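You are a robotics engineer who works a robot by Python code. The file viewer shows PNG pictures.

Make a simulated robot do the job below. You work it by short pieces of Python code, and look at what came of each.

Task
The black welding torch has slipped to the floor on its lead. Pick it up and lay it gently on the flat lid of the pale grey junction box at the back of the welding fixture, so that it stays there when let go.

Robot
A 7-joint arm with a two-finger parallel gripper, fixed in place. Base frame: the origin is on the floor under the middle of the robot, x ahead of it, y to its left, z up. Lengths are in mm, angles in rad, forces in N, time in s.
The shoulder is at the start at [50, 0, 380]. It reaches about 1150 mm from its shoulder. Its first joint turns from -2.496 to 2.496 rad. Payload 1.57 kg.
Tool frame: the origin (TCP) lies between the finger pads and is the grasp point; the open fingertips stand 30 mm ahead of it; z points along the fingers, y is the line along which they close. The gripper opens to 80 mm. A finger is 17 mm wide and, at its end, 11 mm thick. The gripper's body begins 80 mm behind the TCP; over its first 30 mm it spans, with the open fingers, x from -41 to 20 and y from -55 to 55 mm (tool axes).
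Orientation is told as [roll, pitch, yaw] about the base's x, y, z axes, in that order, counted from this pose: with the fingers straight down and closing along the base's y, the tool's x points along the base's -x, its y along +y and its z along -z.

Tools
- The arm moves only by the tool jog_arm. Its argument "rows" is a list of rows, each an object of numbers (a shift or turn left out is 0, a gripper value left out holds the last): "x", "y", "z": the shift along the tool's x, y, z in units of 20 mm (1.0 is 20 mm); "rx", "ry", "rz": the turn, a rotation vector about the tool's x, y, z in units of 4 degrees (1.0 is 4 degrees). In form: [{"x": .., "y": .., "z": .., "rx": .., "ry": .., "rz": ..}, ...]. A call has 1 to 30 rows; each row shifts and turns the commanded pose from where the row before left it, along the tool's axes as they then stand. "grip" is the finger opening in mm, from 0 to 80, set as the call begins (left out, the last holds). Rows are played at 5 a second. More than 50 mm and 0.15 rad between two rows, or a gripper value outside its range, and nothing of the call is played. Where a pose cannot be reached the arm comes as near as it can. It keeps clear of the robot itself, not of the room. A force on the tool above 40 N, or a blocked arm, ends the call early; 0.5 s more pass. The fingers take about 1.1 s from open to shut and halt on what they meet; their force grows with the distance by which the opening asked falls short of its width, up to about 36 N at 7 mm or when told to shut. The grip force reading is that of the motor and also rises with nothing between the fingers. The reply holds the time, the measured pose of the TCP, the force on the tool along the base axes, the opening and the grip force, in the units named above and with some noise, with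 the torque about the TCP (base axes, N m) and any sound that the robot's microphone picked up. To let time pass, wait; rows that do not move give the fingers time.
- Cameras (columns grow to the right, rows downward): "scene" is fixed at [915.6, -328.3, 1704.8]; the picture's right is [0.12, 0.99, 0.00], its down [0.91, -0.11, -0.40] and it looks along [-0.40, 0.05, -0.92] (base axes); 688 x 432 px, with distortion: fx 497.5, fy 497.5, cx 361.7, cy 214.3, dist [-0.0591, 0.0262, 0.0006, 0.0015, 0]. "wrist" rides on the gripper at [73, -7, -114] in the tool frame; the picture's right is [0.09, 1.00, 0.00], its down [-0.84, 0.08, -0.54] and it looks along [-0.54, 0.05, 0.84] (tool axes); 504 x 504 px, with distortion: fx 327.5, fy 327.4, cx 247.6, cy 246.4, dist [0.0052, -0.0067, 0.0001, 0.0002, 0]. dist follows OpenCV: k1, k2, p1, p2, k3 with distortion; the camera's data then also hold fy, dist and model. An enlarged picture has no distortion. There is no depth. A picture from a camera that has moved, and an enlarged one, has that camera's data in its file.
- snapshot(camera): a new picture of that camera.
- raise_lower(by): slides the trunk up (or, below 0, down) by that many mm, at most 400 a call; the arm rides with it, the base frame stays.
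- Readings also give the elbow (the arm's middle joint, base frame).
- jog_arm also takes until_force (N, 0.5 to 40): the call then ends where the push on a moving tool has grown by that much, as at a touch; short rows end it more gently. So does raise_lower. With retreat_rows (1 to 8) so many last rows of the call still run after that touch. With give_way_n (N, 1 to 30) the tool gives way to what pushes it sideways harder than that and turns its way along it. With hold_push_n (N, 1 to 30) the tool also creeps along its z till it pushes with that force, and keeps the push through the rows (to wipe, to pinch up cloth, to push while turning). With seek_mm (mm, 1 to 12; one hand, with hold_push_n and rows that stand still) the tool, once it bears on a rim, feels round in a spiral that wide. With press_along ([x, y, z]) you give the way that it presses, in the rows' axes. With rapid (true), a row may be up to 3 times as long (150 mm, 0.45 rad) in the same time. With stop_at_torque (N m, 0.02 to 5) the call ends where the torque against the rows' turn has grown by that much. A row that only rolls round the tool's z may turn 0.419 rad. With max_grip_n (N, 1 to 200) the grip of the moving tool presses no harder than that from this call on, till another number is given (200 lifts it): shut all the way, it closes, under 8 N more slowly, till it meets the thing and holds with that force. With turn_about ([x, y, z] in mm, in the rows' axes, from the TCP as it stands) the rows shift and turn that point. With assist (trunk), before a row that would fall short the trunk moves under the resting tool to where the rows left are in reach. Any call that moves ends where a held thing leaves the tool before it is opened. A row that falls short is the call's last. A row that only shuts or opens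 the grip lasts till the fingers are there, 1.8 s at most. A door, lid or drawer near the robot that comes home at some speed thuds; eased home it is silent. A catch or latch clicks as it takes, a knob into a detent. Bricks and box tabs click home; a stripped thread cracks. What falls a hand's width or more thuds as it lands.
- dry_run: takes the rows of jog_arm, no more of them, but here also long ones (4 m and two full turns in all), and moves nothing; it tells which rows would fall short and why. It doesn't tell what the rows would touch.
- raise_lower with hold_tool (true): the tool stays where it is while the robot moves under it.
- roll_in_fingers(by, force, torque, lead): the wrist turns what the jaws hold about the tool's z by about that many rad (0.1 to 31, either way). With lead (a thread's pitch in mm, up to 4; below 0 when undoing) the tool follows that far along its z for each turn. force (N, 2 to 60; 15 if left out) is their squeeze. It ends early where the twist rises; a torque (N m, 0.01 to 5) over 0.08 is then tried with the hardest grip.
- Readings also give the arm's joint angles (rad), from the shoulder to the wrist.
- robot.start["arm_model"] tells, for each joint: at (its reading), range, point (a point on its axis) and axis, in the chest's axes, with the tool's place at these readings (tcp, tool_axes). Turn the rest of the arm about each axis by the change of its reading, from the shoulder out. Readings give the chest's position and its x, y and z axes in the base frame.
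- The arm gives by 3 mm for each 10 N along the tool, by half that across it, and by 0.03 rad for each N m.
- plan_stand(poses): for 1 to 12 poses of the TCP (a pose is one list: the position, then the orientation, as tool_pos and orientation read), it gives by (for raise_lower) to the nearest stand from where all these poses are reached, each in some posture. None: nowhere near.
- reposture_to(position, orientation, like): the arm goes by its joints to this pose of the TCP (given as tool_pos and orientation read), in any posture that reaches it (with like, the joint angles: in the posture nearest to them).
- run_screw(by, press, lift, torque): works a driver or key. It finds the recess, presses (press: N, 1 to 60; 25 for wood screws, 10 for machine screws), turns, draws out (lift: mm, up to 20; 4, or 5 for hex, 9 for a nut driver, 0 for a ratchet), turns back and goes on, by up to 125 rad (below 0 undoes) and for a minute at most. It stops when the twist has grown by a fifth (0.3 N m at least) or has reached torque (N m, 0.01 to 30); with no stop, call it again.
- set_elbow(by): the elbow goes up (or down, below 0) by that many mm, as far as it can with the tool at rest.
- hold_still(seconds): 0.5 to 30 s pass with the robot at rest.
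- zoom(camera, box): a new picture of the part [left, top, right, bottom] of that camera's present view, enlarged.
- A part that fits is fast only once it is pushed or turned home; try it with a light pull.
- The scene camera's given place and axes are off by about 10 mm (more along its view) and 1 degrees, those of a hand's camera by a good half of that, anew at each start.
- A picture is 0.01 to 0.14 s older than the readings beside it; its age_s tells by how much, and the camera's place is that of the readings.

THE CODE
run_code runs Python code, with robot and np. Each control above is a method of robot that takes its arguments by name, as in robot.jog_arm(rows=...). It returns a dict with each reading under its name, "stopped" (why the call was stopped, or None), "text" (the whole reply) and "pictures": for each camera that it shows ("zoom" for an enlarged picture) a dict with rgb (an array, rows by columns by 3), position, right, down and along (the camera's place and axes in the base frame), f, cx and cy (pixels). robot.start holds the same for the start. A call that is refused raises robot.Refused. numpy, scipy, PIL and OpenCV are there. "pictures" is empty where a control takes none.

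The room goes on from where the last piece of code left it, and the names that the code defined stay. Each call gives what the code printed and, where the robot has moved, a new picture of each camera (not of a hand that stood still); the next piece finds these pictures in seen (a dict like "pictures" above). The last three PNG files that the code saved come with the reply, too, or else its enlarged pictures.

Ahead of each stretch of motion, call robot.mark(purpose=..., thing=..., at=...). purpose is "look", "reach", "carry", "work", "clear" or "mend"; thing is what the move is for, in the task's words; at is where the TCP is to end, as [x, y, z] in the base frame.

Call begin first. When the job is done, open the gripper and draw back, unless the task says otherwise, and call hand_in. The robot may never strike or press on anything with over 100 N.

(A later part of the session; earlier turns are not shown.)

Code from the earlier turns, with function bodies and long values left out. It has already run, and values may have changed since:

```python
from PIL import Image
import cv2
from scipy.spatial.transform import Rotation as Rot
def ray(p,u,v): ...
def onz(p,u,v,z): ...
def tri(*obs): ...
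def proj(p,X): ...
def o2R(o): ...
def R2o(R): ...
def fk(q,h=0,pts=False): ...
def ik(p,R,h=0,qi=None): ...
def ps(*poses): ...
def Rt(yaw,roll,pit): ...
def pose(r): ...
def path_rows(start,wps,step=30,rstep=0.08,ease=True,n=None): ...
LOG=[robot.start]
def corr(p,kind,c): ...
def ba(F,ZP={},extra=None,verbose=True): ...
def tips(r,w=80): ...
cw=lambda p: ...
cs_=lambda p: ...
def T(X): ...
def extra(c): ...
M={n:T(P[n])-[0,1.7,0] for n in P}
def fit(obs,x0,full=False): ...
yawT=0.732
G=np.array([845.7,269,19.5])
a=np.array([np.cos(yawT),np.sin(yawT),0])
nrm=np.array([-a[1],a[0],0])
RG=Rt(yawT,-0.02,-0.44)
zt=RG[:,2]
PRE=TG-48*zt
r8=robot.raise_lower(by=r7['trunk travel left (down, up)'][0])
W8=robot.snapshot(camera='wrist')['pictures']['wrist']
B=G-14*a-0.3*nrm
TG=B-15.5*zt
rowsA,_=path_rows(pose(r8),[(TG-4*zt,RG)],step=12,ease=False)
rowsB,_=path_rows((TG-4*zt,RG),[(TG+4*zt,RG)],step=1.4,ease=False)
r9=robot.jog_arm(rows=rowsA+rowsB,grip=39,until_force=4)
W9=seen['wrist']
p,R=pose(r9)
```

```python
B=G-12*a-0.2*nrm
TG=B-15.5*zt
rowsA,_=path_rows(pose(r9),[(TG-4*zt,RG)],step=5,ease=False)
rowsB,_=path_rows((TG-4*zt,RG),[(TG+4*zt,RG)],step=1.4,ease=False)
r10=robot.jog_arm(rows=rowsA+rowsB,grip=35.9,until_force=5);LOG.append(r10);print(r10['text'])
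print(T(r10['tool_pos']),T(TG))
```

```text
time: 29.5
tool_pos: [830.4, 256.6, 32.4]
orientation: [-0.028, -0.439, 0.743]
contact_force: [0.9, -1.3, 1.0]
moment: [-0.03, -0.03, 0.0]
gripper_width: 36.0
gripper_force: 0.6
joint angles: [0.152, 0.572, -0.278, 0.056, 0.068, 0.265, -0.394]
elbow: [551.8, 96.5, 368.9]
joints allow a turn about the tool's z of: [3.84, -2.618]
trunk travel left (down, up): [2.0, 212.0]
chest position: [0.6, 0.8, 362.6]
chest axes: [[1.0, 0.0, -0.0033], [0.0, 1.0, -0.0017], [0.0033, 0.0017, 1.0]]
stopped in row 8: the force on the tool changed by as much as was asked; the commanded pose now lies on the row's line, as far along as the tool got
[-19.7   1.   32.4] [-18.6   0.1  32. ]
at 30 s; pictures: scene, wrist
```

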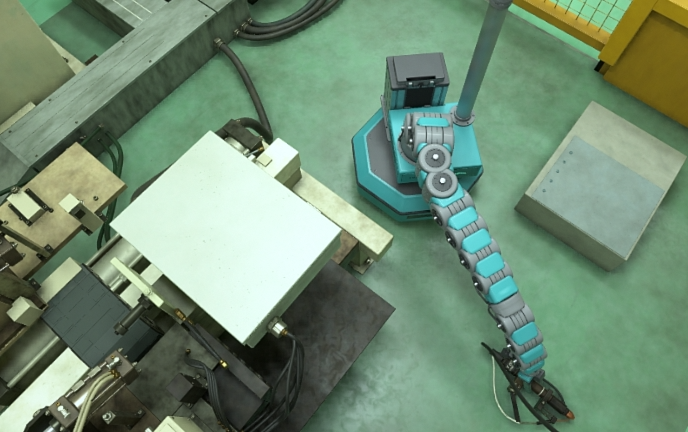

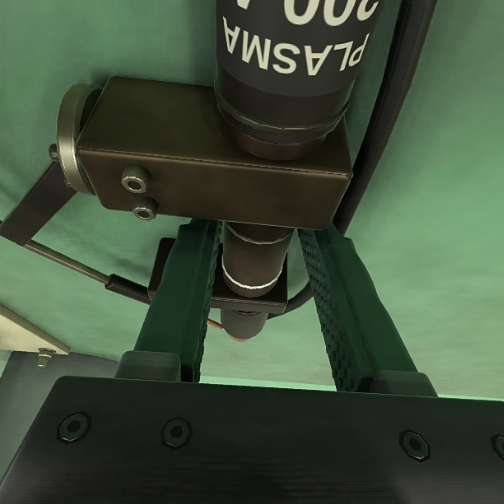

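```python
r11=robot.jog_arm(rows=[{},{},{},{},{}],grip=0,max_grip_n=200);LOG.append(r11);print(r11['text'])
W11=robot.snapshot(camera='wrist')['pictures']['wrist']
GRASP=pose(r11)
robot.mark(purpose='carry',thing='black welding torch',at=(GRASP[0]+[0,0,20]).round().tolist())
rows,_=path_rows(GRASP,[(GRASP[0]+[0,0,20],GRASP[1])],n=5)
r12=robot.jog_arm(rows=rows+[{},{},{}]);LOG.append(r12);print(r12['text'])
W12=robot.snapshot(camera='wrist')['pictures']['wrist']
Image.fromarray(np.hstack([W11['rgb'],W12['rgb']])).save('cmp.png')
```

```text
time: 31.1
tool_pos: [830.5, 256.4, 32.1]
orientation: [-0.027, -0.439, 0.745]
contact_force: [3.3, -0.6, 0.6]
mean force: [2.49, -0.91, 0.49]
moment: [-0.01, 0.05, 0.01]
gripper_width: 32.6
gripper_force: 35.9
joint angles: [0.152, 0.572, -0.278, 0.056, 0.066, 0.265, -0.394]
elbow: [554.5, 95.2, 376.3]
joints allow a turn about the tool's z of: [3.84, -2.618]
trunk travel left (down, up): [2.0, 212.0]
chest position: [0.6, 0.8, 362.6]
chest axes: [[1.0, 0.0, -0.0033], [0.0, 1.0, -0.0016], [0.0033, 0.0016, 1.0]]
time: 33.5
tool_pos: [830.1, 255.6, 52.1]
orientation: [-0.021, -0.445, 0.74]
contact_force: [-0.7, 0.5, -9.1]
mean force: [-0.07, 0.11, -9.77]
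moment: [0.21, 0.09, 0.0]
gripper_width: 32.6
gripper_force: 35.8
joint angles: [0.182, 0.552, -0.297, 0.07, 0.105, 0.264, -0.393]
elbow: [549.8, 93.0, 393.3]
joints allow a turn about the tool's z of: [3.84, -2.618]
trunk travel left (down, up): [2.0, 212.0]
chest position: [1.1, 0.9, 362.6]
chest axes: [[1.0, 0.0, -0.0046], [0.0, 1.0, -0.002], [0.0046, 0.002, 1.0]]
at 34 s; pictures: scene, wrist, cmp.png
```

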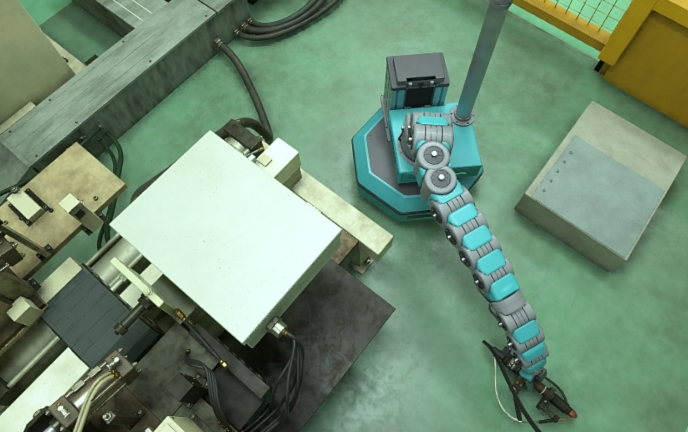

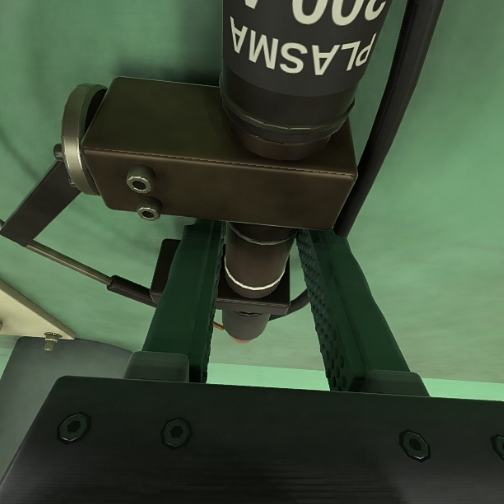

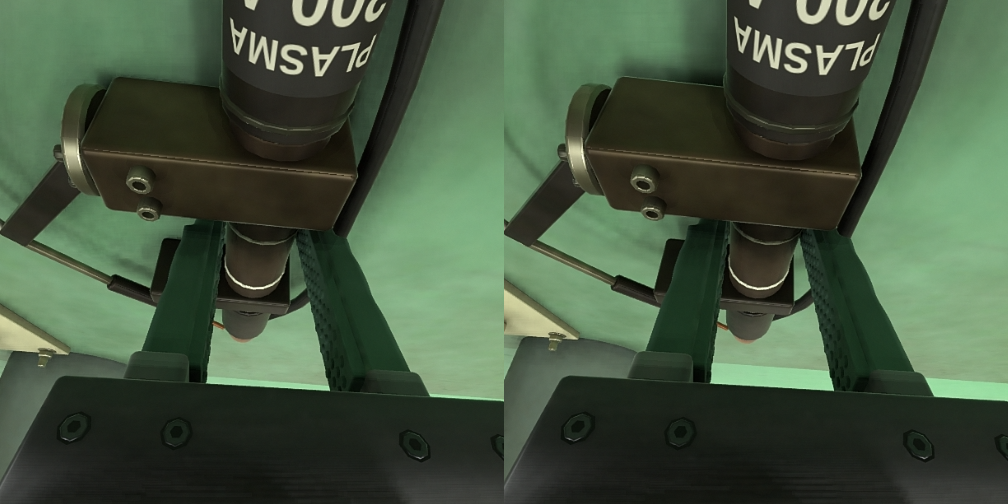

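```python
def track(A,Bm,pts=((140,180),(148,212),(290,45),(252,287),(20,235),(115,284),(350,175)),h=14,s=25):
    a_=cv2.cvtColor(A['rgb'],cv2.COLOR_RGB2GRAY).astype(np.float32);b_=cv2.cvtColor(Bm['rgb'],cv2.COLOR_RGB2GRAY).astype(np.float32)
    a_=cv2.copyMakeBorder(a_,60,60,60,60,cv2.BORDER_REPLICATE);b_=cv2.copyMakeBorder(b_,60,60,60,60,cv2.BORDER_REPLICATE)
    out=[]
    for u,v in pts:
        u+=60;v+=60
        m=cv2.matchTemplate(b_[v-h-s:v+h+s+1,u-h-s:u+h+s+1],a_[v-h:v+h+1,u-h:u+h+1],cv2.TM_CCOEFF_NORMED)
        j,i=np.unravel_index(m.argmax(),m.shape);d=np.array([i-s,j-s],float)
        if 0<i<2*s and 0<j<2*s:
            d[0]+=0.5*(m[j,i-1]-m[j,i+1])/(m[j,i-1]-2*m[j,i]+m[j,i+1]);d[1]+=0.5*(m[j-1,i]-m[j+1,i])/(m[j-1,i]-2*m[j,i]+m[j+1,i])
        out.append((round(float(d[0]),2),round(float(d[1]),2),round(float(m.max()),2)))
    return out
print(track(W11,W12))
r13=robot.hold_still(seconds=3);print(r13['text'])
W13=robot.snapshot(camera='wrist')['pictures']['wrist']
print(track(W11,W13))
Z=robot.zoom(camera='scene',box=[440,300,650,432])
```

```text
[(0.06, -0.92, 0.98), (-0.05, -0.62, 0.96), (0.08, -1.72, 0.99), (-0.5, 0.35, 0.94), (-0.56, -0.04, 0.99), (0.15, 0.82, 0.98), (0.11, -0.83, 0.98)]
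time: 36.6
tool_pos: [829.7, 257.7, 51.0]
orientation: [-0.021, -0.445, 0.74]
contact_force: [-0.5, 0.5, -9.8]
mean force: [-0.13, 0.06, -9.76]
moment: [0.19, 0.05, 0.0]
gripper_width: 32.6
gripper_force: 36.0
joint angles: [0.182, 0.552, -0.297, 0.072, 0.105, 0.262, -0.391]
elbow: [550.5, 93.3, 395.6]
trunk travel left (down, up): [2.0, 212.0]
chest position: [1.1, 0.9, 362.6]
chest axes: [[1.0, 0.0, -0.0046], [0.0, 1.0, -0.002], [0.0046, 0.002, 1.0]]
[(0.24, -1.1, 0.97), (0.01, -0.81, 0.98), (0.23, -2.19, 0.99), (-0.72, 0.33, 0.91), (-0.82, 0.08, 0.99), (-0.12, 0.98, 0.98), (0.11, -0.98, 0.97)]
at 37 s; pictures: scene, wrist, 191_zoom.png
```

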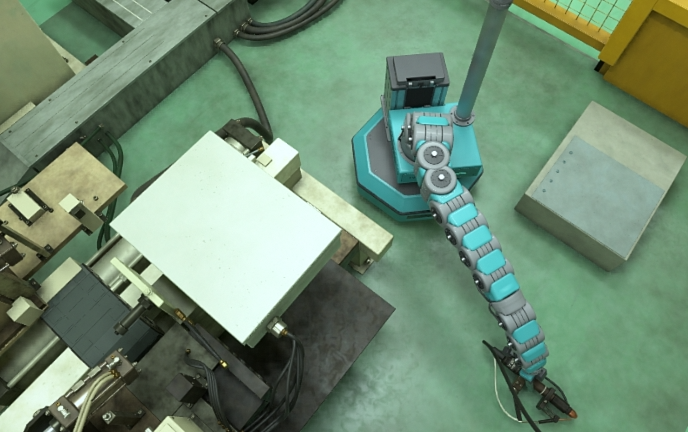

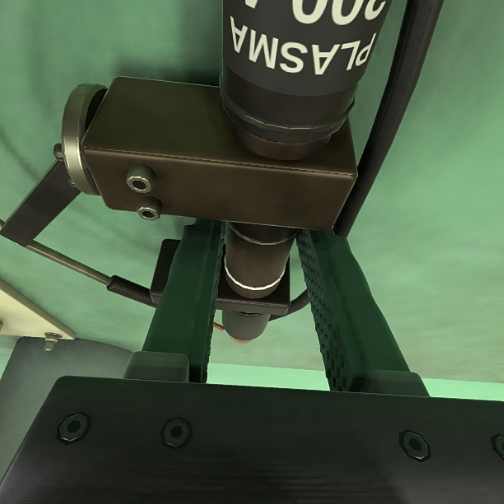

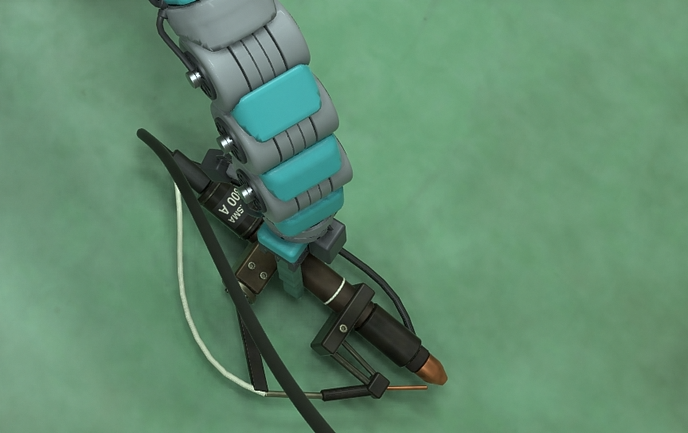

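```python
def rep(r,W=None):
    p,R=pose(r);Rr=R@GRASP[1].T
    m=Rr.T@np.array(r['moment']);f=np.array(r.get('mean force',r['contact_force']))
    print('pos',p,'F',f,'M(a,n,z)',np.round([m@a,m@nrm,m[2]],2),'w',r['gripper_width'],r['stopped'])
    if W is not None: print(track(W11,W))
robot.mark(purpose='carry',thing='black welding torch',at=[830,256,122])
r14=robot.raise_lower(by=70);LOG.append(r14);print(r14['text'])
s=robot.snapshot(camera='wrist');W14=s['pictures']['wrist'];print(s.keys())
rep(r14,W14)
Z=robot.zoom(camera='scene',box=[440,300,650,432])
```

```text
time: 38.0
tool_pos: [830.3, 256.7, 121.8]
orientation: [-0.022, -0.444, 0.742]
contact_force: [-0.1, -0.7, -9.2]
moment: [0.23, 0.05, 0.0]
gripper_width: 32.4
gripper_force: 36.3
joint angles: [0.188, 0.557, -0.302, 0.068, 0.096, 0.262, -0.387]
elbow: [551.7, 92.9, 462.9]
trunk travel left (down, up): [-68.0, 142.0]
chest position: [2.6, 0.8, 436.1]
chest axes: [[1.0, 0.0, -0.0046], [0.0, 1.0, -0.002], [0.0046, 0.002, 1.0]]
dict_keys(['stopped', 'text', 'taken', 'pictures'])
pos [830.3 256.7 121.8] F [-0.1 -0.7 -9.2] M(a,n,z) [ 0.2  -0.12 -0.  ] w 32.4 None
[(12.39, -16.94, 0.56), (-15.57, -17.71, 0.7), (-21.59, 13.86, 0.51), (-2.56, 21.94, 0.88), (25.0, 2.0, 0.68), (2.7, 24.1, 0.61), (-3.0, -25.0, 0.52)]
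at 39 s; pictures: scene, wrist, 195_zoom.png
```

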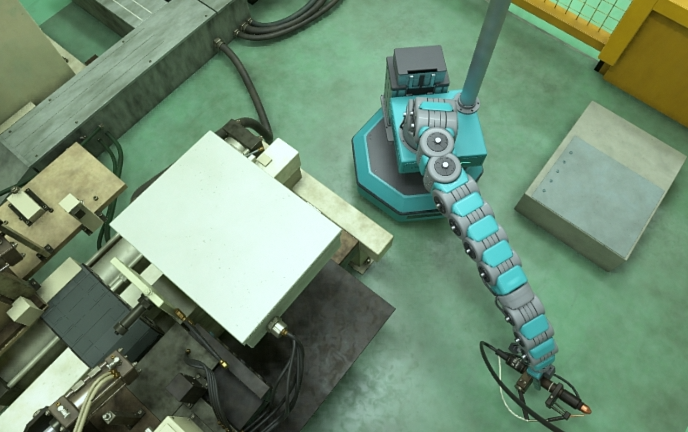

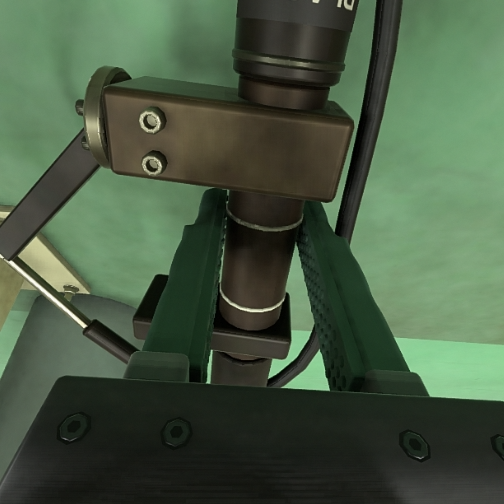

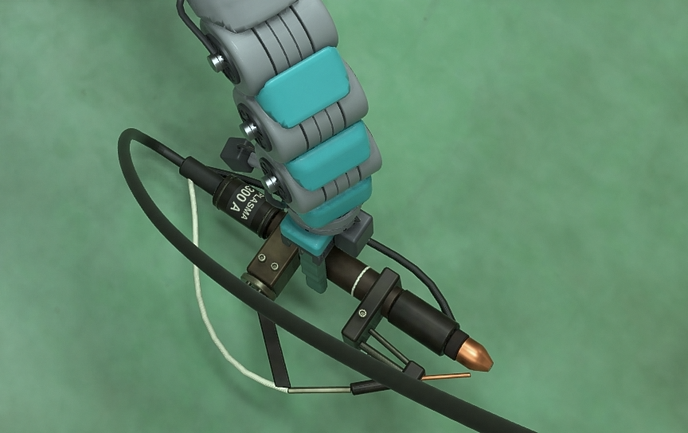

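```python
rear=G-173*a
def dirs(h): return np.array([np.cos(h),np.sin(h),0]),np.array([-np.sin(h),np.cos(h),0])
for sh in (0,-25):
  for h in (0.9,1.0,1.1,1.2,1.3,1.4):
    a_,n_=dirs(h);G_=rear+[sh,0,0]+173*a_
    out=[]
    for pit in (-.15,-.25,-.35,-.45):
        R=Rt(h-np.pi/2,0,pit);Bk=G_-47*a_-30/np.cos(pit)*n_
        out.append((pit,ps(list(Bk-14*R[:,2])+list(R2o(R)))))
    R=Rt(h,-0.02,-0.44)
    print(sh,h,G_.round(),out,'set-down',ps(list(G_-20*a_+[0,0,14])+list(R2o(R))))
print('lid')
for z in (700,750,800,850,900):
    print(z,[(pit,ps([480,-560,z]+list(R2o(Rt(-0.8,0,pit))))) for pit in (-.15,-.25,-.35,-.45,-.55)])
```

```text
0 0.9 [825. 289.  18.] [(-0.15, None), (-0.25, None), (-0.35, None), (-0.45, None)] set-down 0.0
0 1.0 [810. 299.  18.] [(-0.15, None), (-0.25, None), (-0.35, 0.0), (-0.45, 0.0)] set-down 0.0
0 1.1 [795. 308.  18.] [(-0.15, None), (-0.25, 0.0), (-0.35, 0.0), (-0.45, 0.0)] set-down 0.0
0 1.2 [780. 315.  18.] [(-0.15, None), (-0.25, 0.0), (-0.35, 0.0), (-0.45, 0.0)] set-down 0.0
0 1.3 [763. 320.  18.] [(-0.15, 0.0), (-0.25, 0.0), (-0.35, 0.0), (-0.45, 0.0)] set-down 0.0
0 1.4 [746. 324.  18.] [(-0.15, 0.0), (-0.25, 0.0), (-0.35, 0.0), (-0.45, 0.0)] set-down 0.0
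-25 0.9 [800. 289.  18.] [(-0.15, None), (-0.25, 0.0), (-0.35, 0.0), (-0.45, 0.0)] set-down 0.0
-25 1.0 [785. 299.  18.] [(-0.15, None), (-0.25, 0.0), (-0.35, 0.0), (-0.45, 0.0)] set-down 0.0
-25 1.1 [770. 308.  18.] [(-0.15, 0.0), (-0.25, 0.0), (-0.35, 0.0), (-0.45, 0.0)] set-down 0.0
-25 1.2 [755. 315.  18.] [(-0.15, 0.0), (-0.25, 0.0), (-0.35, 0.0), (-0.45, 0.0)] set-down 0.0
-25 1.3 [738. 320.  18.] [(-0.15, 0.0), (-0.25, 0.0), (-0.35, 0.0), (-0.45, 0.0)] set-down 0.0
-25 1.4 [721. 324.  18.] [(-0.15, 0.0), (-0.25, 0.0), (-0.35, 0.0), (-0.45, 0.0)] set-down 0.0
lid
700 [(-0.15, None), (-0.25, 100.0), (-0.35, 100.0), (-0.45, 100.0), (-0.55, 100.0)]
750 [(-0.15, None), (-0.25, None), (-0.35, 100.0), (-0.45, 100.0), (-0.55, 100.0)]
800 [(-0.15, None), (-0.25, None), (-0.35, None), (-0.45, 100.0), (-0.55, 100.0)]
850 [(-0.15, None), (-0.25, None), (-0.35, None), (-0.45, None), (-0.55, 100.0)]
900 [(-0.15, None), (-0.25, None), (-0.35, None), (-0.45, None), (-0.55, None)]
at 41 s; pictures: scene, wrist
```

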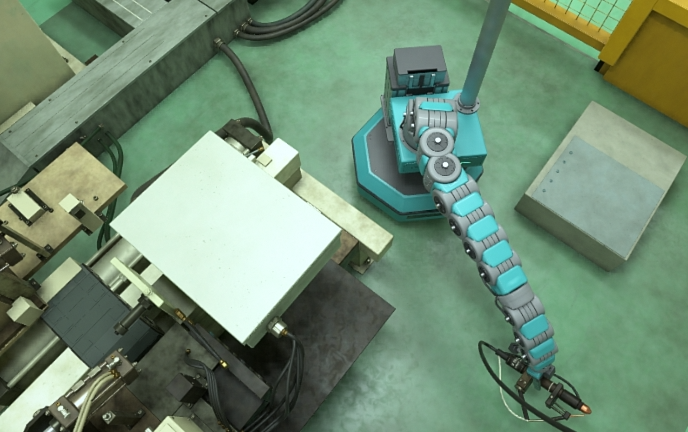

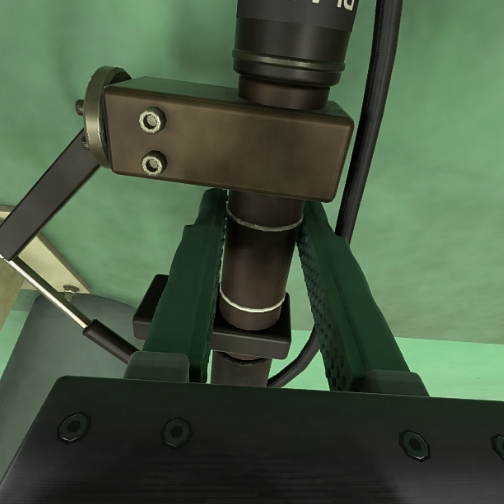

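```python
h=1.12;a2,n2=dirs(h);G2=rear+[-20,0,0]+173*a2
RS=Rt(h,-0.02,-0.44);TS=G2-20*a2;TS[2]=32
robot.mark(purpose='mend',thing='black welding torch',at=TS.round().tolist())
c=pose(r14)
rows,_=path_rows(c,[((c[0]+TS)/2*[1,1,0]+[4,4,72],Rt((h+yawT)/2,-0.02,-0.44)),(TS+[0,0,16],RS)],step=14,rstep=0.05)
rowsB,_=path_rows((TS+[0,0,16],RS),[(TS-[0,0,1],RS)],step=2.5,ease=False)
d=robot.dry_run(rows=rows+rowsB)['text'];print(len(rows),d)
if d.startswith('every'):
    r15=robot.jog_arm(rows=rows);LOG.append(r15);print(r15['text'])
    if r15['stopped'] is None:
        rowsB,_=path_rows(pose(r15),[(TS-[0,0,1],RS)],step=2.5,ease=False)
        r16=robot.jog_arm(rows=rowsB,until_force=8);LOG.append(r16);print(r16['text'])
Z=robot.zoom(camera='scene',box=[440,280,650,432])
```

```text
11 every row is in reach
time: 44.4
tool_pos: [764.8, 289.5, 45.4]
orientation: [-0.025, -0.436, 1.126]
contact_force: [0.2, -0.9, -8.2]
moment: [0.04, 0.16, 0.01]
gripper_width: 32.3
gripper_force: 35.7
joint angles: [0.258, 0.569, -0.36, 0.093, 0.236, 0.25, -0.827]
elbow: [534.5, 90.2, 408.5]
joints allow a turn about the tool's z of: [4.363, -2.269]
trunk travel left (down, up): [-68.0, 142.0]
chest position: [0.6, 1.5, 405.2]
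chest axes: [[1.0, 0.0, -0.0044], [0.0, 1.0, -0.002], [0.0044, 0.002, 1.0]]
time: 46.4
tool_pos: [762.6, 289.8, 36.5]
orientation: [-0.036, -0.441, 1.138]
contact_force: [0.3, -0.1, -6.2]
moment: [0.04, -0.01, -0.01]
gripper_width: 32.1
gripper_force: 35.9
joint angles: [0.264, 0.574, -0.361, 0.094, 0.229, 0.241, -0.84]
elbow: [534.5, 91.8, 403.1]
joints allow a turn about the tool's z of: [4.363, -2.269]
trunk travel left (down, up): [-42.0, 168.0]
chest position: [0.4, 1.5, 405.2]
chest axes: [[1.0, -0.0001, -0.0041], [0.0001, 1.0, -0.002], [0.0041, 0.002, 1.0]]
stopped in row 6: the force on the tool changed by as much as was asked; the commanded pose now lies on the row's line, as far along as the tool got
at 47 s; pictures: scene, wrist, 286_zoom.png
```

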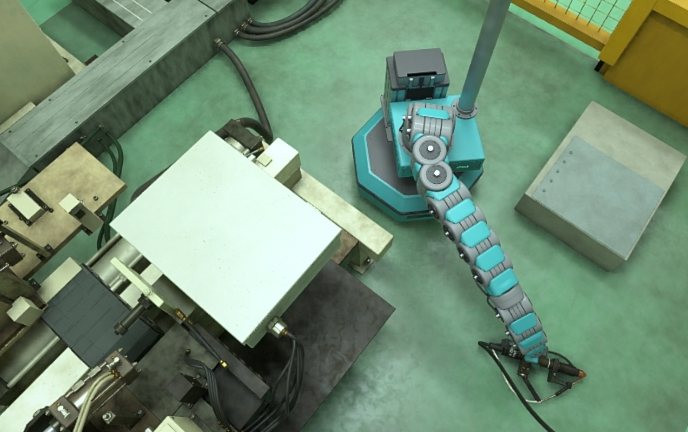

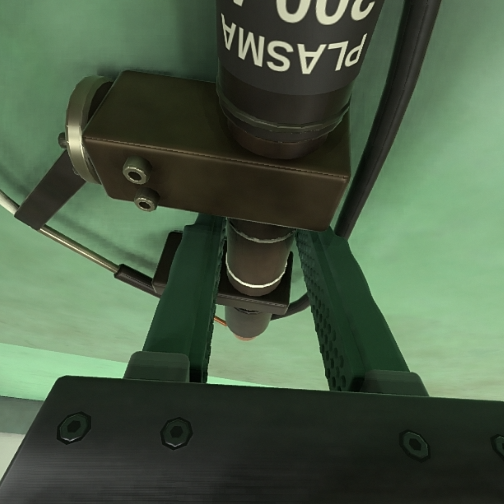

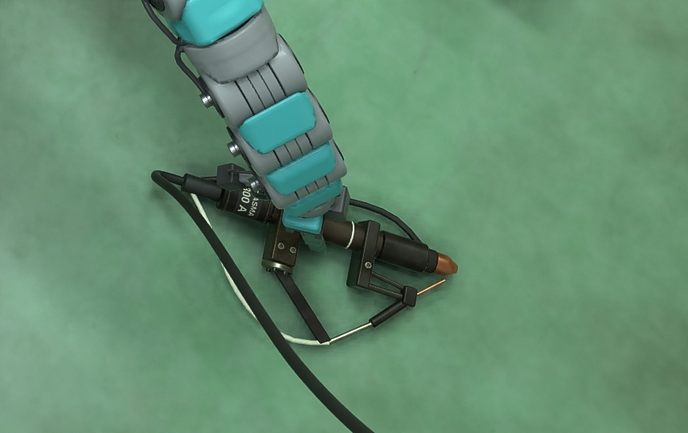

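```python
W16=seen['wrist']
bl=[onz(cw(W16),u,v,34) for u,v in [(84,134),(348,179),(333,230),(109,198)]]
d=(bl[1]-bl[0])+(bl[2]-bl[3]);n2=d/np.linalg.norm(d);a2=np.array([n2[1],-n2[0],0]);h=np.arctan2(a2[1],a2[0])
G2=np.mean(bl,0)+47.5*a2+17*n2;G2[2]=18;print(h,G2)
PIT=-0.42
RB=Rt(h-np.pi/2,0,PIT);zb=RB[:,2]
Bk=G2-47.5*a2-30/np.cos(PIT)*n2;TB=Bk-13*zb;PB=TB-62*zb;print(TB,PB)
c=pose(r16);w1=c[0]-42*c[1][:,2]
Rm=(Rot.from_matrix(c[1])*Rot.from_rotvec(0.5*(Rot.from_matrix(c[1]).inv()*Rot.from_matrix(RB)).as_rotvec())).as_matrix()
rowsA,_=path_rows(c,[(w1,c[1])],n=3,ease=False)
rowsB,pts=path_rows((w1,c[1]),[((w1+PB)/2*[1,1,0]+[0,0,96],Rm),(PB,RB)],step=20,rstep=0.12)
rowsC,_=path_rows((PB,RB),[(TB,RB)],step=15)
print(len(rowsB),pts.round());print(robot.dry_run(rows=rowsA+rowsB+rowsC)['text'])
```

```text
1.048853885304158 [774.3479976 309.7841244  18.       ]
[774.55195434 254.8708697   29.87015622] [752.63693089 267.47516245  86.48167052]
16 [[754. 274.  76.]
 [754. 274.  79.]
 [754. 273.  83.]
 [753. 273.  86.]
 [753. 272.  90.]
 [753. 272.  93.]
 [753. 271.  95.]
 [753. 271.  96.]
 [753. 270.  96.]
 [753. 270.  96.]
 [753. 269.  95.]
 [753. 269.  93.]
 [753. 268.  91.]
 [753. 268.  89.]
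 [753. 268.  87.]
 [753. 267.  86.]]
every row is in reach
at 47 s; pictures: scene, wrist
```

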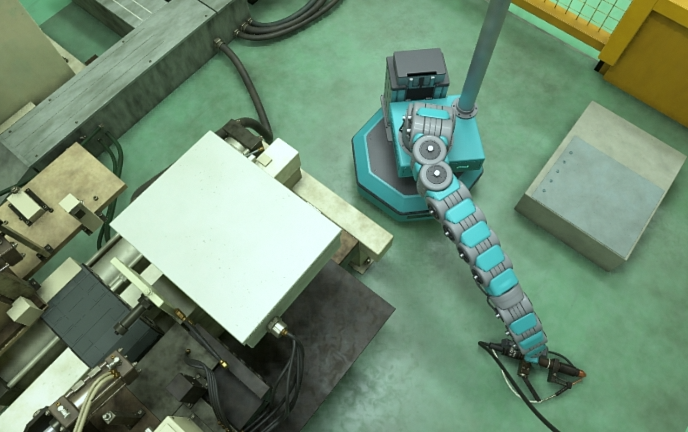

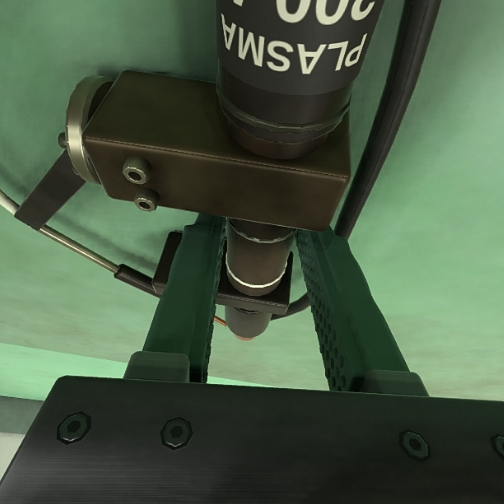

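```python
h=1.12;a2,n2=dirs(h);G2=np.array([772.5,309,18])
RB=Rt(h-np.pi/2,0,PIT);zb=RB[:,2]
Bk=G2-47.5*a2-30/np.cos(PIT)*n2;TB=Bk-17*zb;PB=TB-58*zb
Rm=(Rot.from_matrix(c[1])*Rot.from_rotvec(0.5*(Rot.from_matrix(c[1]).inv()*Rot.from_matrix(RB)).as_rotvec())).as_matrix()
rowsB,pts=path_rows((w1,c[1]),[((w1+PB)/2*[1,1,0]+[0,0,94],Rm),(PB,RB)],step=20,rstep=0.125)
robot.mark(purpose='mend',thing='black welding torch',at=TB.round().tolist())
r17=robot.jog_arm(rows=[{},{},{}]+rowsA+rowsB,grip=39);LOG.append(r17);print(r17['text'])
W17=robot.snapshot(camera='wrist')['pictures']['wrist']
Image.fromarray(W17['rgb']).resize((1008,1008),Image.LANCZOS).save('w17.png')
Z17=robot.zoom(camera='scene',box=[460,300,610,420])['pictures']['zoom'];Image.fromarray(Z17['rgb']).save('z17.png')
```

```text
time: 52.1
tool_pos: [753.9, 265.2, 85.3]
orientation: [0.001, -0.404, -0.448]
contact_force: [-0.4, -0.7, 0.1]
moment: [-0.01, -0.01, 0.0]
gripper_width: 39.2
gripper_force: 0.1
joint angles: [-0.284, 0.48, -0.148, 0.19, -0.45, 0.255, 1.332]
elbow: [507.3, 226.5, 483.9]
joints allow a turn about the tool's z of: [2.269, -4.363]
trunk travel left (down, up): [-42.0, 168.0]
chest position: [1.7, 1.9, 406.6]
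chest axes: [[1.0, -0.0001, -0.003], [0.0, 1.0, -0.0026], [0.003, 0.0026, 1.0]]
at 52 s; pictures: scene, wrist, w17.png, z17.png
```

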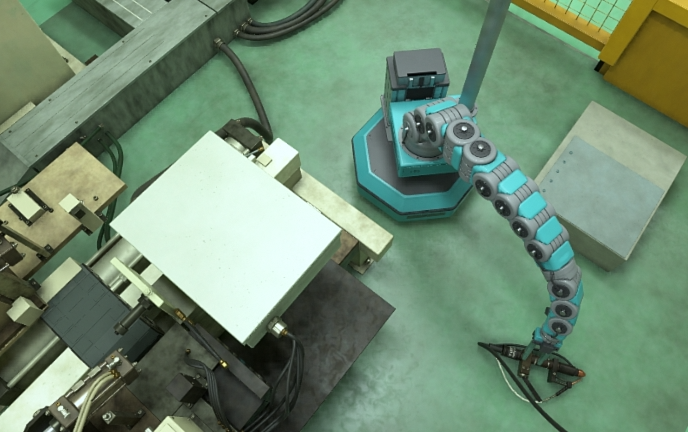

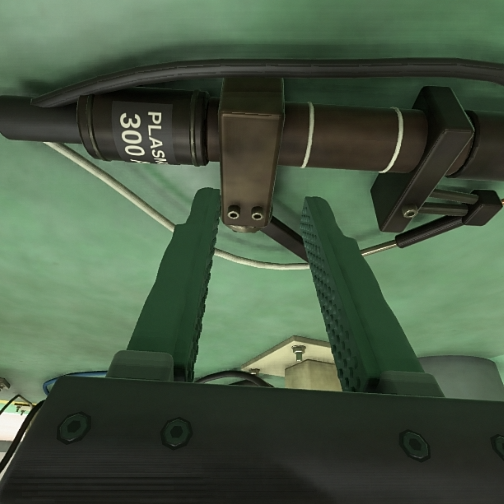

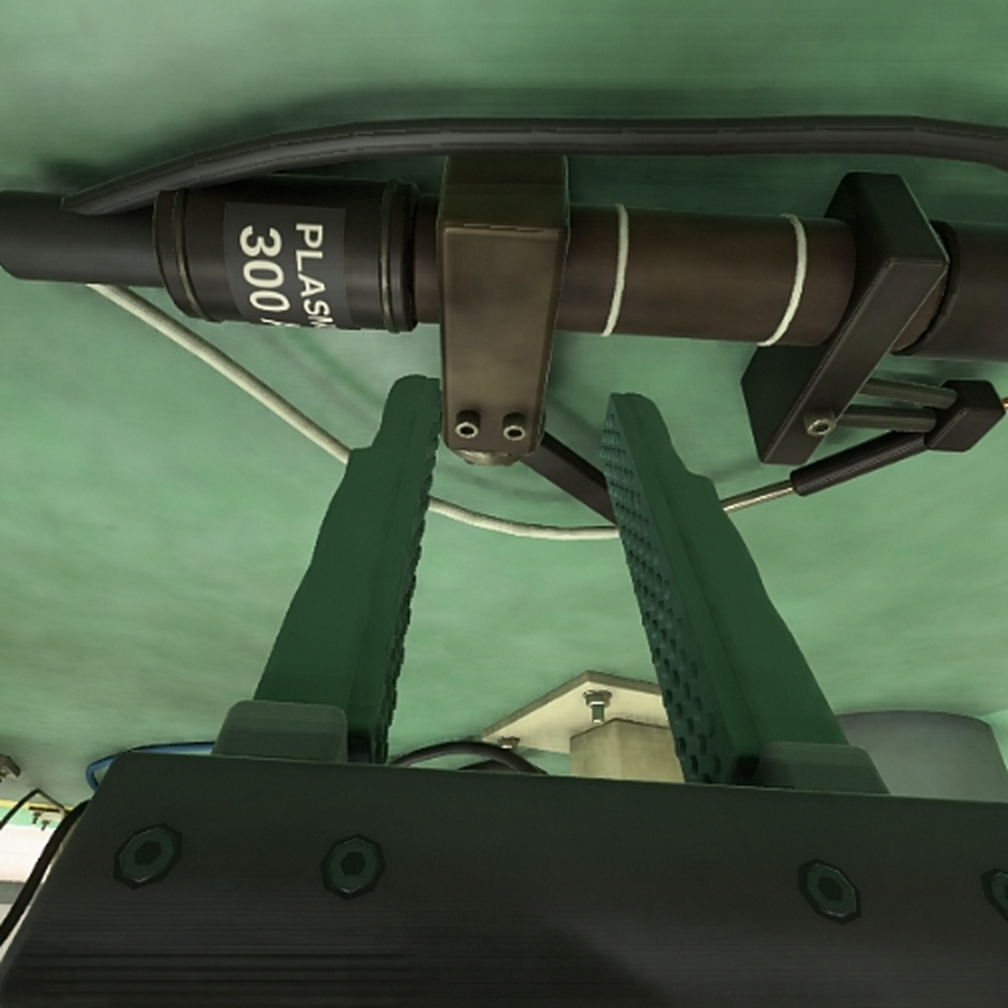

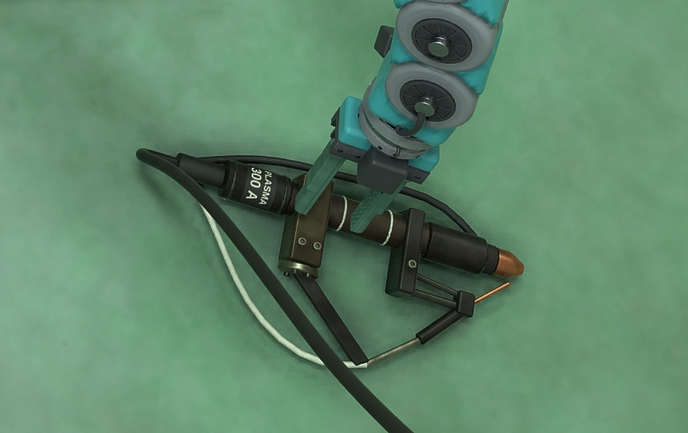

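```python
G,a,nrm=G2.copy(),a2.copy(),n2.copy()
print('block',[T(onz(cw(W17),u/2,v/2,34)) for u,v in [(441,224),(568,230),(541,451),(444,449)]])
print('scr',[T(onz(cw(W17),u/2,v/2,39.5)) for u,v in [(467,428),(515,431),(821,425)]],M['scr1'],M['scr2'],M['scr3'])
print('barrel',[T(onz(cw(W17),u/2,v/2,18)) for u,v in [(590,205),(590,333),(780,217),(750,342)]])
print('label',[T(onz(cw(W17),u/2,v/2,18)) for u,v in [(400,182),(400,332),(180,190),(185,318)]])
print('boot',[T(onz(cw(W17),u/2,v/2,18)) for u,v in [(20,192),(20,277)]])
x=fit([('s',Z17,'scr1',302,241),('s',Z17,'scr2',317,245),('s',Z17,'scr3',412,263),('s',Z17,'white',367,364),('s',Z17,'wire',508,283),('s',Z17,'noz',523,269),('s',Z17,'boot',179,164)],[772,309,1.12])
print(T(r17['tool_pos']),T(TB))
```

```text
block [array([-67.4,  16.8,  34. ]), array([-39.9,  18.3,  34. ]), array([-35. , -59.6,  34. ]), array([-65.5, -62.5,  34. ])]
scr [array([-58.7, -44.5,  39.5]), array([-44.7, -44.2,  39.5]), array([ 39.7, -31. ,  39.5])] [-54.7 -40.2  40.7] [-41.  -40.3  41.3] [ 45.3 -30.1  40.5]
barrel [array([-33.7,  14.7,  18. ]), array([-25.8, -24.1,  18. ]), array([11.3, 16.2, 18. ]), array([ 19.9, -22.3,  18. ])]
label [array([-78.1,  15.8,  18. ]), array([-80. , -29.9,  18. ]), array([-130.2,    8.5,   18. ]), array([-141.3,  -31.6,   18. ])]
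boot [array([-169.2,    4.1,   18. ]), array([-182.3,  -21.8,   18. ])]
[770.66  306.803   1.148] [ 0.2 -0.   0.2  0.3  0.2  0.4 -0.   0.   0.1 -0.3 -0.5 -0.  -0.1 -0.4]
[-47.5  -2.3  85.3] [-47.5 -25.9  33.5]
at 52 s; pictures: none, as the robot has not moved
```

```python
G=G2-4.3*a2-3.8*n2;yawT=1.15;a,nrm=dirs(yawT)
print('block',[T(onz(cw(W17),u/2,v/2,34)) for u,v in [(441,224),(568,230),(541,451),(444,449)]])
RB=Rt(yawT-np.pi/2,0,PIT);zb=RB[:,2]
Bk=G-48*a-31.5/np.cos(PIT)*nrm;TB=Bk-17*zb;print(TB)
robot.mark(purpose='reach',thing='black welding torch',at=TB.round().tolist())
rows,pts=path_rows(pose(r17),[(TB-38*zb,RB),(TB,RB)],step=10,ease=False)
print([T(p) for p in pts]);d=robot.dry_run(rows=rows)['text'];print(d)
if d.startswith('every'):
    r18=robot.jog_arm(rows=rows,grip=42.5,until_force=6);LOG.append(r18);print(r18['text']);print(T(r18['tool_pos']),T(TB))
Z=robot.zoom(camera='scene',box=[460,300,610,420])
```

```text
block [array([-62.4,  22.5,  34. ]), array([-34.9,  23.1,  34. ]), array([-32.3, -54.9,  34. ]), array([-62.9, -56.8,  34. ])]
[779.60112441 248.40079604  33.52251199]
[array([-45.3,  -3.2,  79.1]), array([-47.1,  -8.8,  72.7]), array([-48.4, -13.7,  65.7]), array([-48.9, -17.9,  58.2]), array([-48.9, -21.4,  50.2]), array([-48.5, -24.6,  41.9]), array([-48. , -27.6,  33.5])]
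every row is in reach
time: 55.0
tool_pos: [779.1, 249.8, 34.0]
orientation: [-0.006, -0.427, -0.424]
contact_force: [0.1, 0.0, -0.5]
moment: [-0.04, -0.02, 0.05]
gripper_width: 42.5
gripper_force: 0.0
joint angles: [-0.264, 0.538, -0.131, 0.143, -0.525, 0.258, 1.297]
elbow: [520.6, 209.9, 426.1]
joints allow a turn about the tool's z of: [2.269, -4.189]
trunk travel left (down, up): [-42.0, 168.0]
chest position: [1.8, 1.8, 406.6]
chest axes: [[1.0, 0.0, -0.0032], [0.0, 1.0, -0.0026], [0.0032, 0.0026, 1.0]]
[-46.9 -26.5  34. ] [-48.  -27.6  33.5]
at 55 s; pictures: scene, wrist, 296_zoom.png
```

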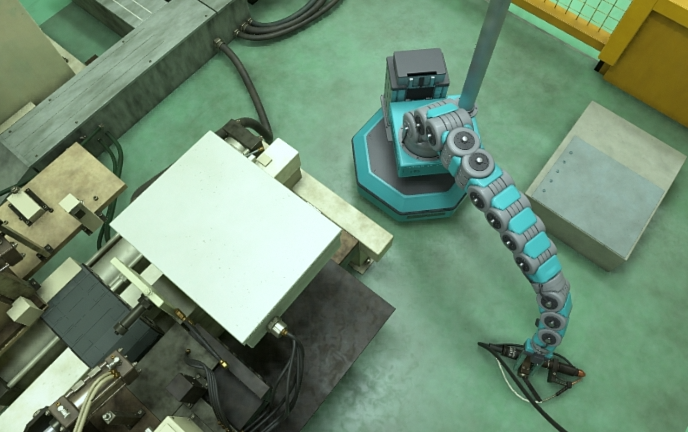

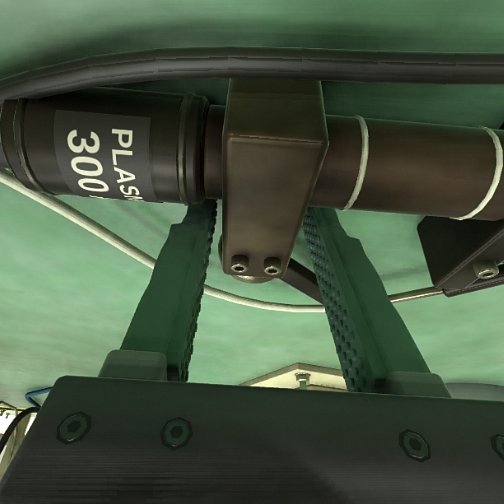

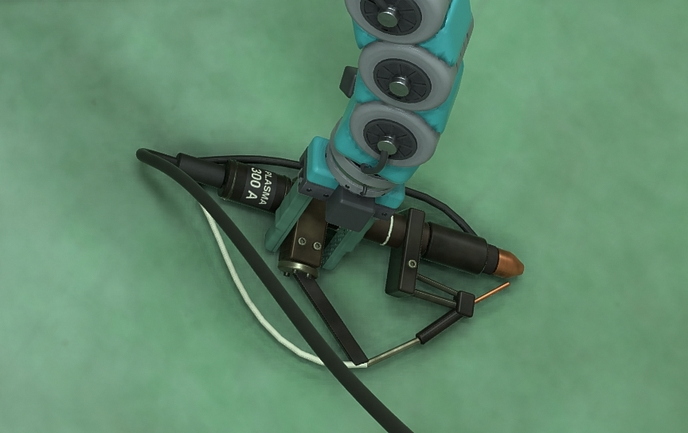

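```python
r19=robot.jog_arm(rows=[{},{},{},{},{}],grip=0);LOG.append(r19);print(r19['text'])
W19=robot.snapshot(camera='wrist')['pictures']['wrist'];GRASP=pose(r19)
PTS=((240,265),(272,267),(100,160),(275,140),(358,165),(484,270),(300,65))
def rep(r,W=None):
    p,R=pose(r);Rr=R@GRASP[1].T
    m=Rr.T@np.array(r['moment']);f=np.array(r.get('mean force',r['contact_force']))
    print('pos',p,'F',f,'M(a,n,z)',np.round([m@a,m@nrm,m[2]],2),'w',r['gripper_width'],r['stopped'])
    if W is not None: print(track(W19,W,PTS))
if 24<r19['gripper_width']<33:
    robot.mark(purpose='carry',thing='black welding torch',at=(GRASP[0]+[0,0,90]).round().tolist())
    r20=robot.raise_lower(by=90);LOG.append(r20);print(r20['text'])
    W20=robot.snapshot(camera='wrist')['pictures']['wrist'];rep(r20,W20)
Z=robot.zoom(camera='scene',box=[440,280,650,432])
```

```text
time: 56.5
tool_pos: [780.2, 249.8, 33.4]
orientation: [-0.001, -0.424, -0.426]
contact_force: [-1.5, 0.9, 0.0]
mean force: [-0.53, -0.19, 0.38]
moment: [0.18, -0.36, 0.05]
gripper_width: 29.4
gripper_force: 36.0
joint angles: [-0.262, 0.538, -0.131, 0.143, -0.52, 0.255, 1.293]
elbow: [520.0, 209.8, 425.7]
joints allow a turn about the tool's z of: [2.269, -4.189]
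trunk travel left (down, up): [-42.0, 168.0]
chest position: [1.9, 1.9, 406.5]
chest axes: [[1.0, 0.0001, -0.0034], [-0.0001, 1.0, -0.0026], [0.0034, 0.0026, 1.0]]
time: 58.2
tool_pos: [779.3, 249.5, 124.2]
orientation: [-0.002, -0.421, -0.42]
contact_force: [-0.3, -0.7, -10.5]
moment: [-0.22, 0.01, -0.06]
gripper_width: 29.8
gripper_force: 36.2
joint angles: [-0.255, 0.536, -0.136, 0.145, -0.517, 0.253, 1.29]
elbow: [520.0, 209.5, 519.7]
trunk travel left (down, up): [-132.0, 78.0]
chest position: [1.7, 1.1, 496.4]
chest axes: [[1.0, 0.0, -0.0043], [0.0, 1.0, -0.0029], [0.0043, 0.0029, 1.0]]
pos [779.3 249.5 124.2] F [ -0.3  -0.7 -10.5] M(a,n,z) [-0.08  0.21 -0.06] w 29.8 None
[(0.08, 0.0, 0.99), (0.02, 0.0, 0.97), (-0.04, 0.06, 1.0), (-0.84, -0.04, 0.99), (-0.03, 0.01, 1.0), (-0.01, -0.01, 0.99), (-0.35, 0.04, 0.99)]
at 59 s; pictures: scene, wrist, 302_zoom.png
```

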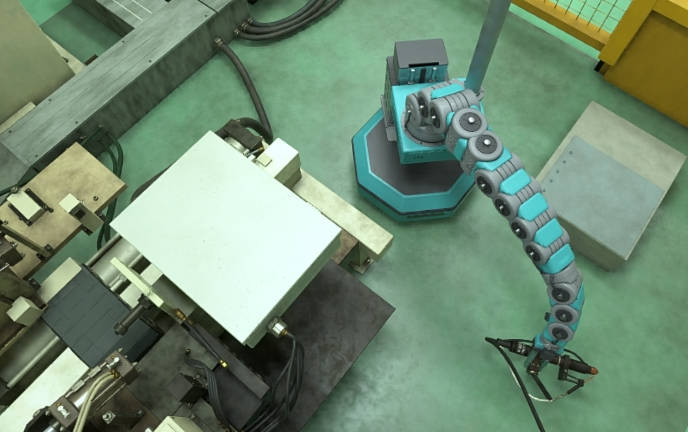

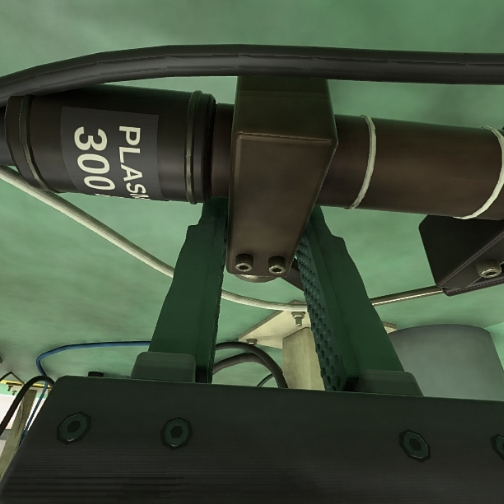

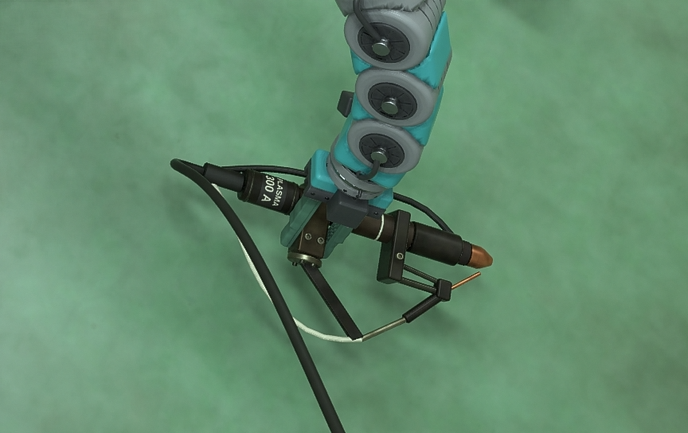

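```python
robot.mark(purpose='carry',thing='black welding torch',at=[650,40,720])
r21=robot.raise_lower(by=r20['trunk travel left (down, up)'][1]);LOG.append(r21);print(r21['text'])
W21=robot.snapshot(camera='wrist')['pictures']['wrist'];rep(r21,W21)
rows,pts=path_rows(pose(r21),[([720,170,460],Rt(-0.5,0,PIT)),([650,40,720],Rt(-0.68,0,-0.45))],step=28)
print(len(rows),robot.dry_run(rows=rows)['text'])
```

```text
time: 60.2
tool_pos: [779.7, 248.7, 201.2]
orientation: [-0.002, -0.421, -0.42]
contact_force: [-1.2, -0.3, -10.1]
moment: [-0.22, -0.01, -0.01]
gripper_width: 29.8
gripper_force: 36.2
joint angles: [-0.262, 0.538, -0.129, 0.145, -0.517, 0.253, 1.286]
elbow: [521.4, 208.3, 592.9]
trunk travel left (down, up): [-210.0, 0.0]
chest position: [3.0, 2.1, 576.2]
chest axes: [[1.0, 0.0, -0.0044], [0.0, 1.0, -0.0029], [0.0044, 0.0029, 1.0]]
pos [779.7 248.7 201.2] F [ -1.2  -0.3 -10.1] M(a,n,z) [-0.1   0.2  -0.01] w 29.8 None
[(0.05, 0.01, 1.0), (-0.0, -0.03, 0.91), (-0.04, 0.06, 1.0), (-0.89, -0.02, 0.99), (-0.07, -0.15, 1.0), (-0.04, -0.02, 0.99), (-0.41, 0.13, 0.98)]
23 every row is in reach
at 60 s; pictures: scene, wrist
```

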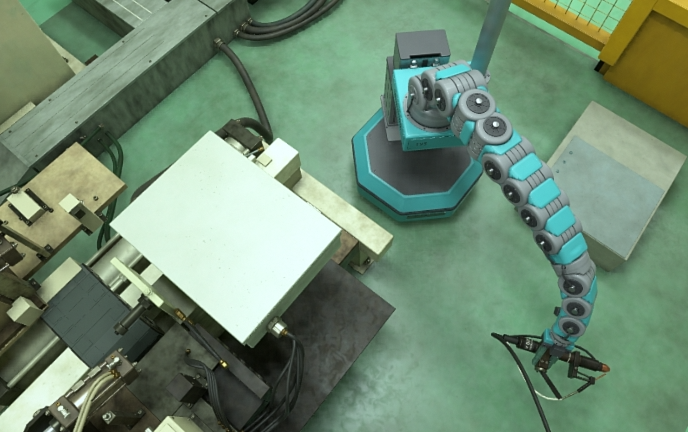

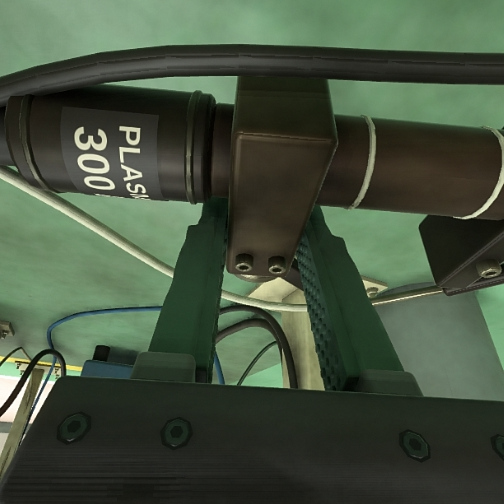

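```python
r22=robot.jog_arm(rows=rows);LOG.append(r22);print(r22['text'])
W22=robot.snapshot(camera='wrist')['pictures']['wrist'];rep(r22,W22)
S22=robot.snapshot(camera='scene')['pictures']['scene']
Image.fromarray(W22['rgb']).resize((1008,1008),Image.LANCZOS).save('w22.png')
Image.fromarray(S22['rgb']).resize((1376,864),Image.LANCZOS).save('s22.png')
```

```text
time: 65.7
tool_pos: [648.8, 44.3, 722.8]
orientation: [-0.006, -0.451, -0.678]
contact_force: [0.4, -0.4, -11.7]
moment: [-0.29, 0.16, -0.03]
gripper_width: 29.8
gripper_force: 36.4
joint angles: [-0.234, 0.131, -0.009, 0.321, -0.367, 0.4, 1.012]
elbow: [333.6, 73.1, 1020.6]
joints allow a turn about the tool's z of: [2.269, -4.189]
trunk travel left (down, up): [-210.0, 0.0]
chest position: [1.8, 0.5, 573.8]
chest axes: [[1.0, 0.0, -0.0028], [0.0, 1.0, -0.0016], [0.0028, 0.0016, 1.0]]
pos [648.8  44.3 722.8] F [  0.4  -0.4 -11.7] M(a,n,z) [-0.06  0.33 -0.02] w 29.8 None
[(-0.06, 0.09, 0.9), (0.2, 0.12, 0.75), (-0.03, 0.14, 0.99), (11.56, 14.17, 0.74), (0.09, 0.18, 0.99), (-0.13, -0.0, 0.97), (-5.75, -0.16, 0.94)]
at 66 s; pictures: scene, wrist, w22.png, s22.png
```

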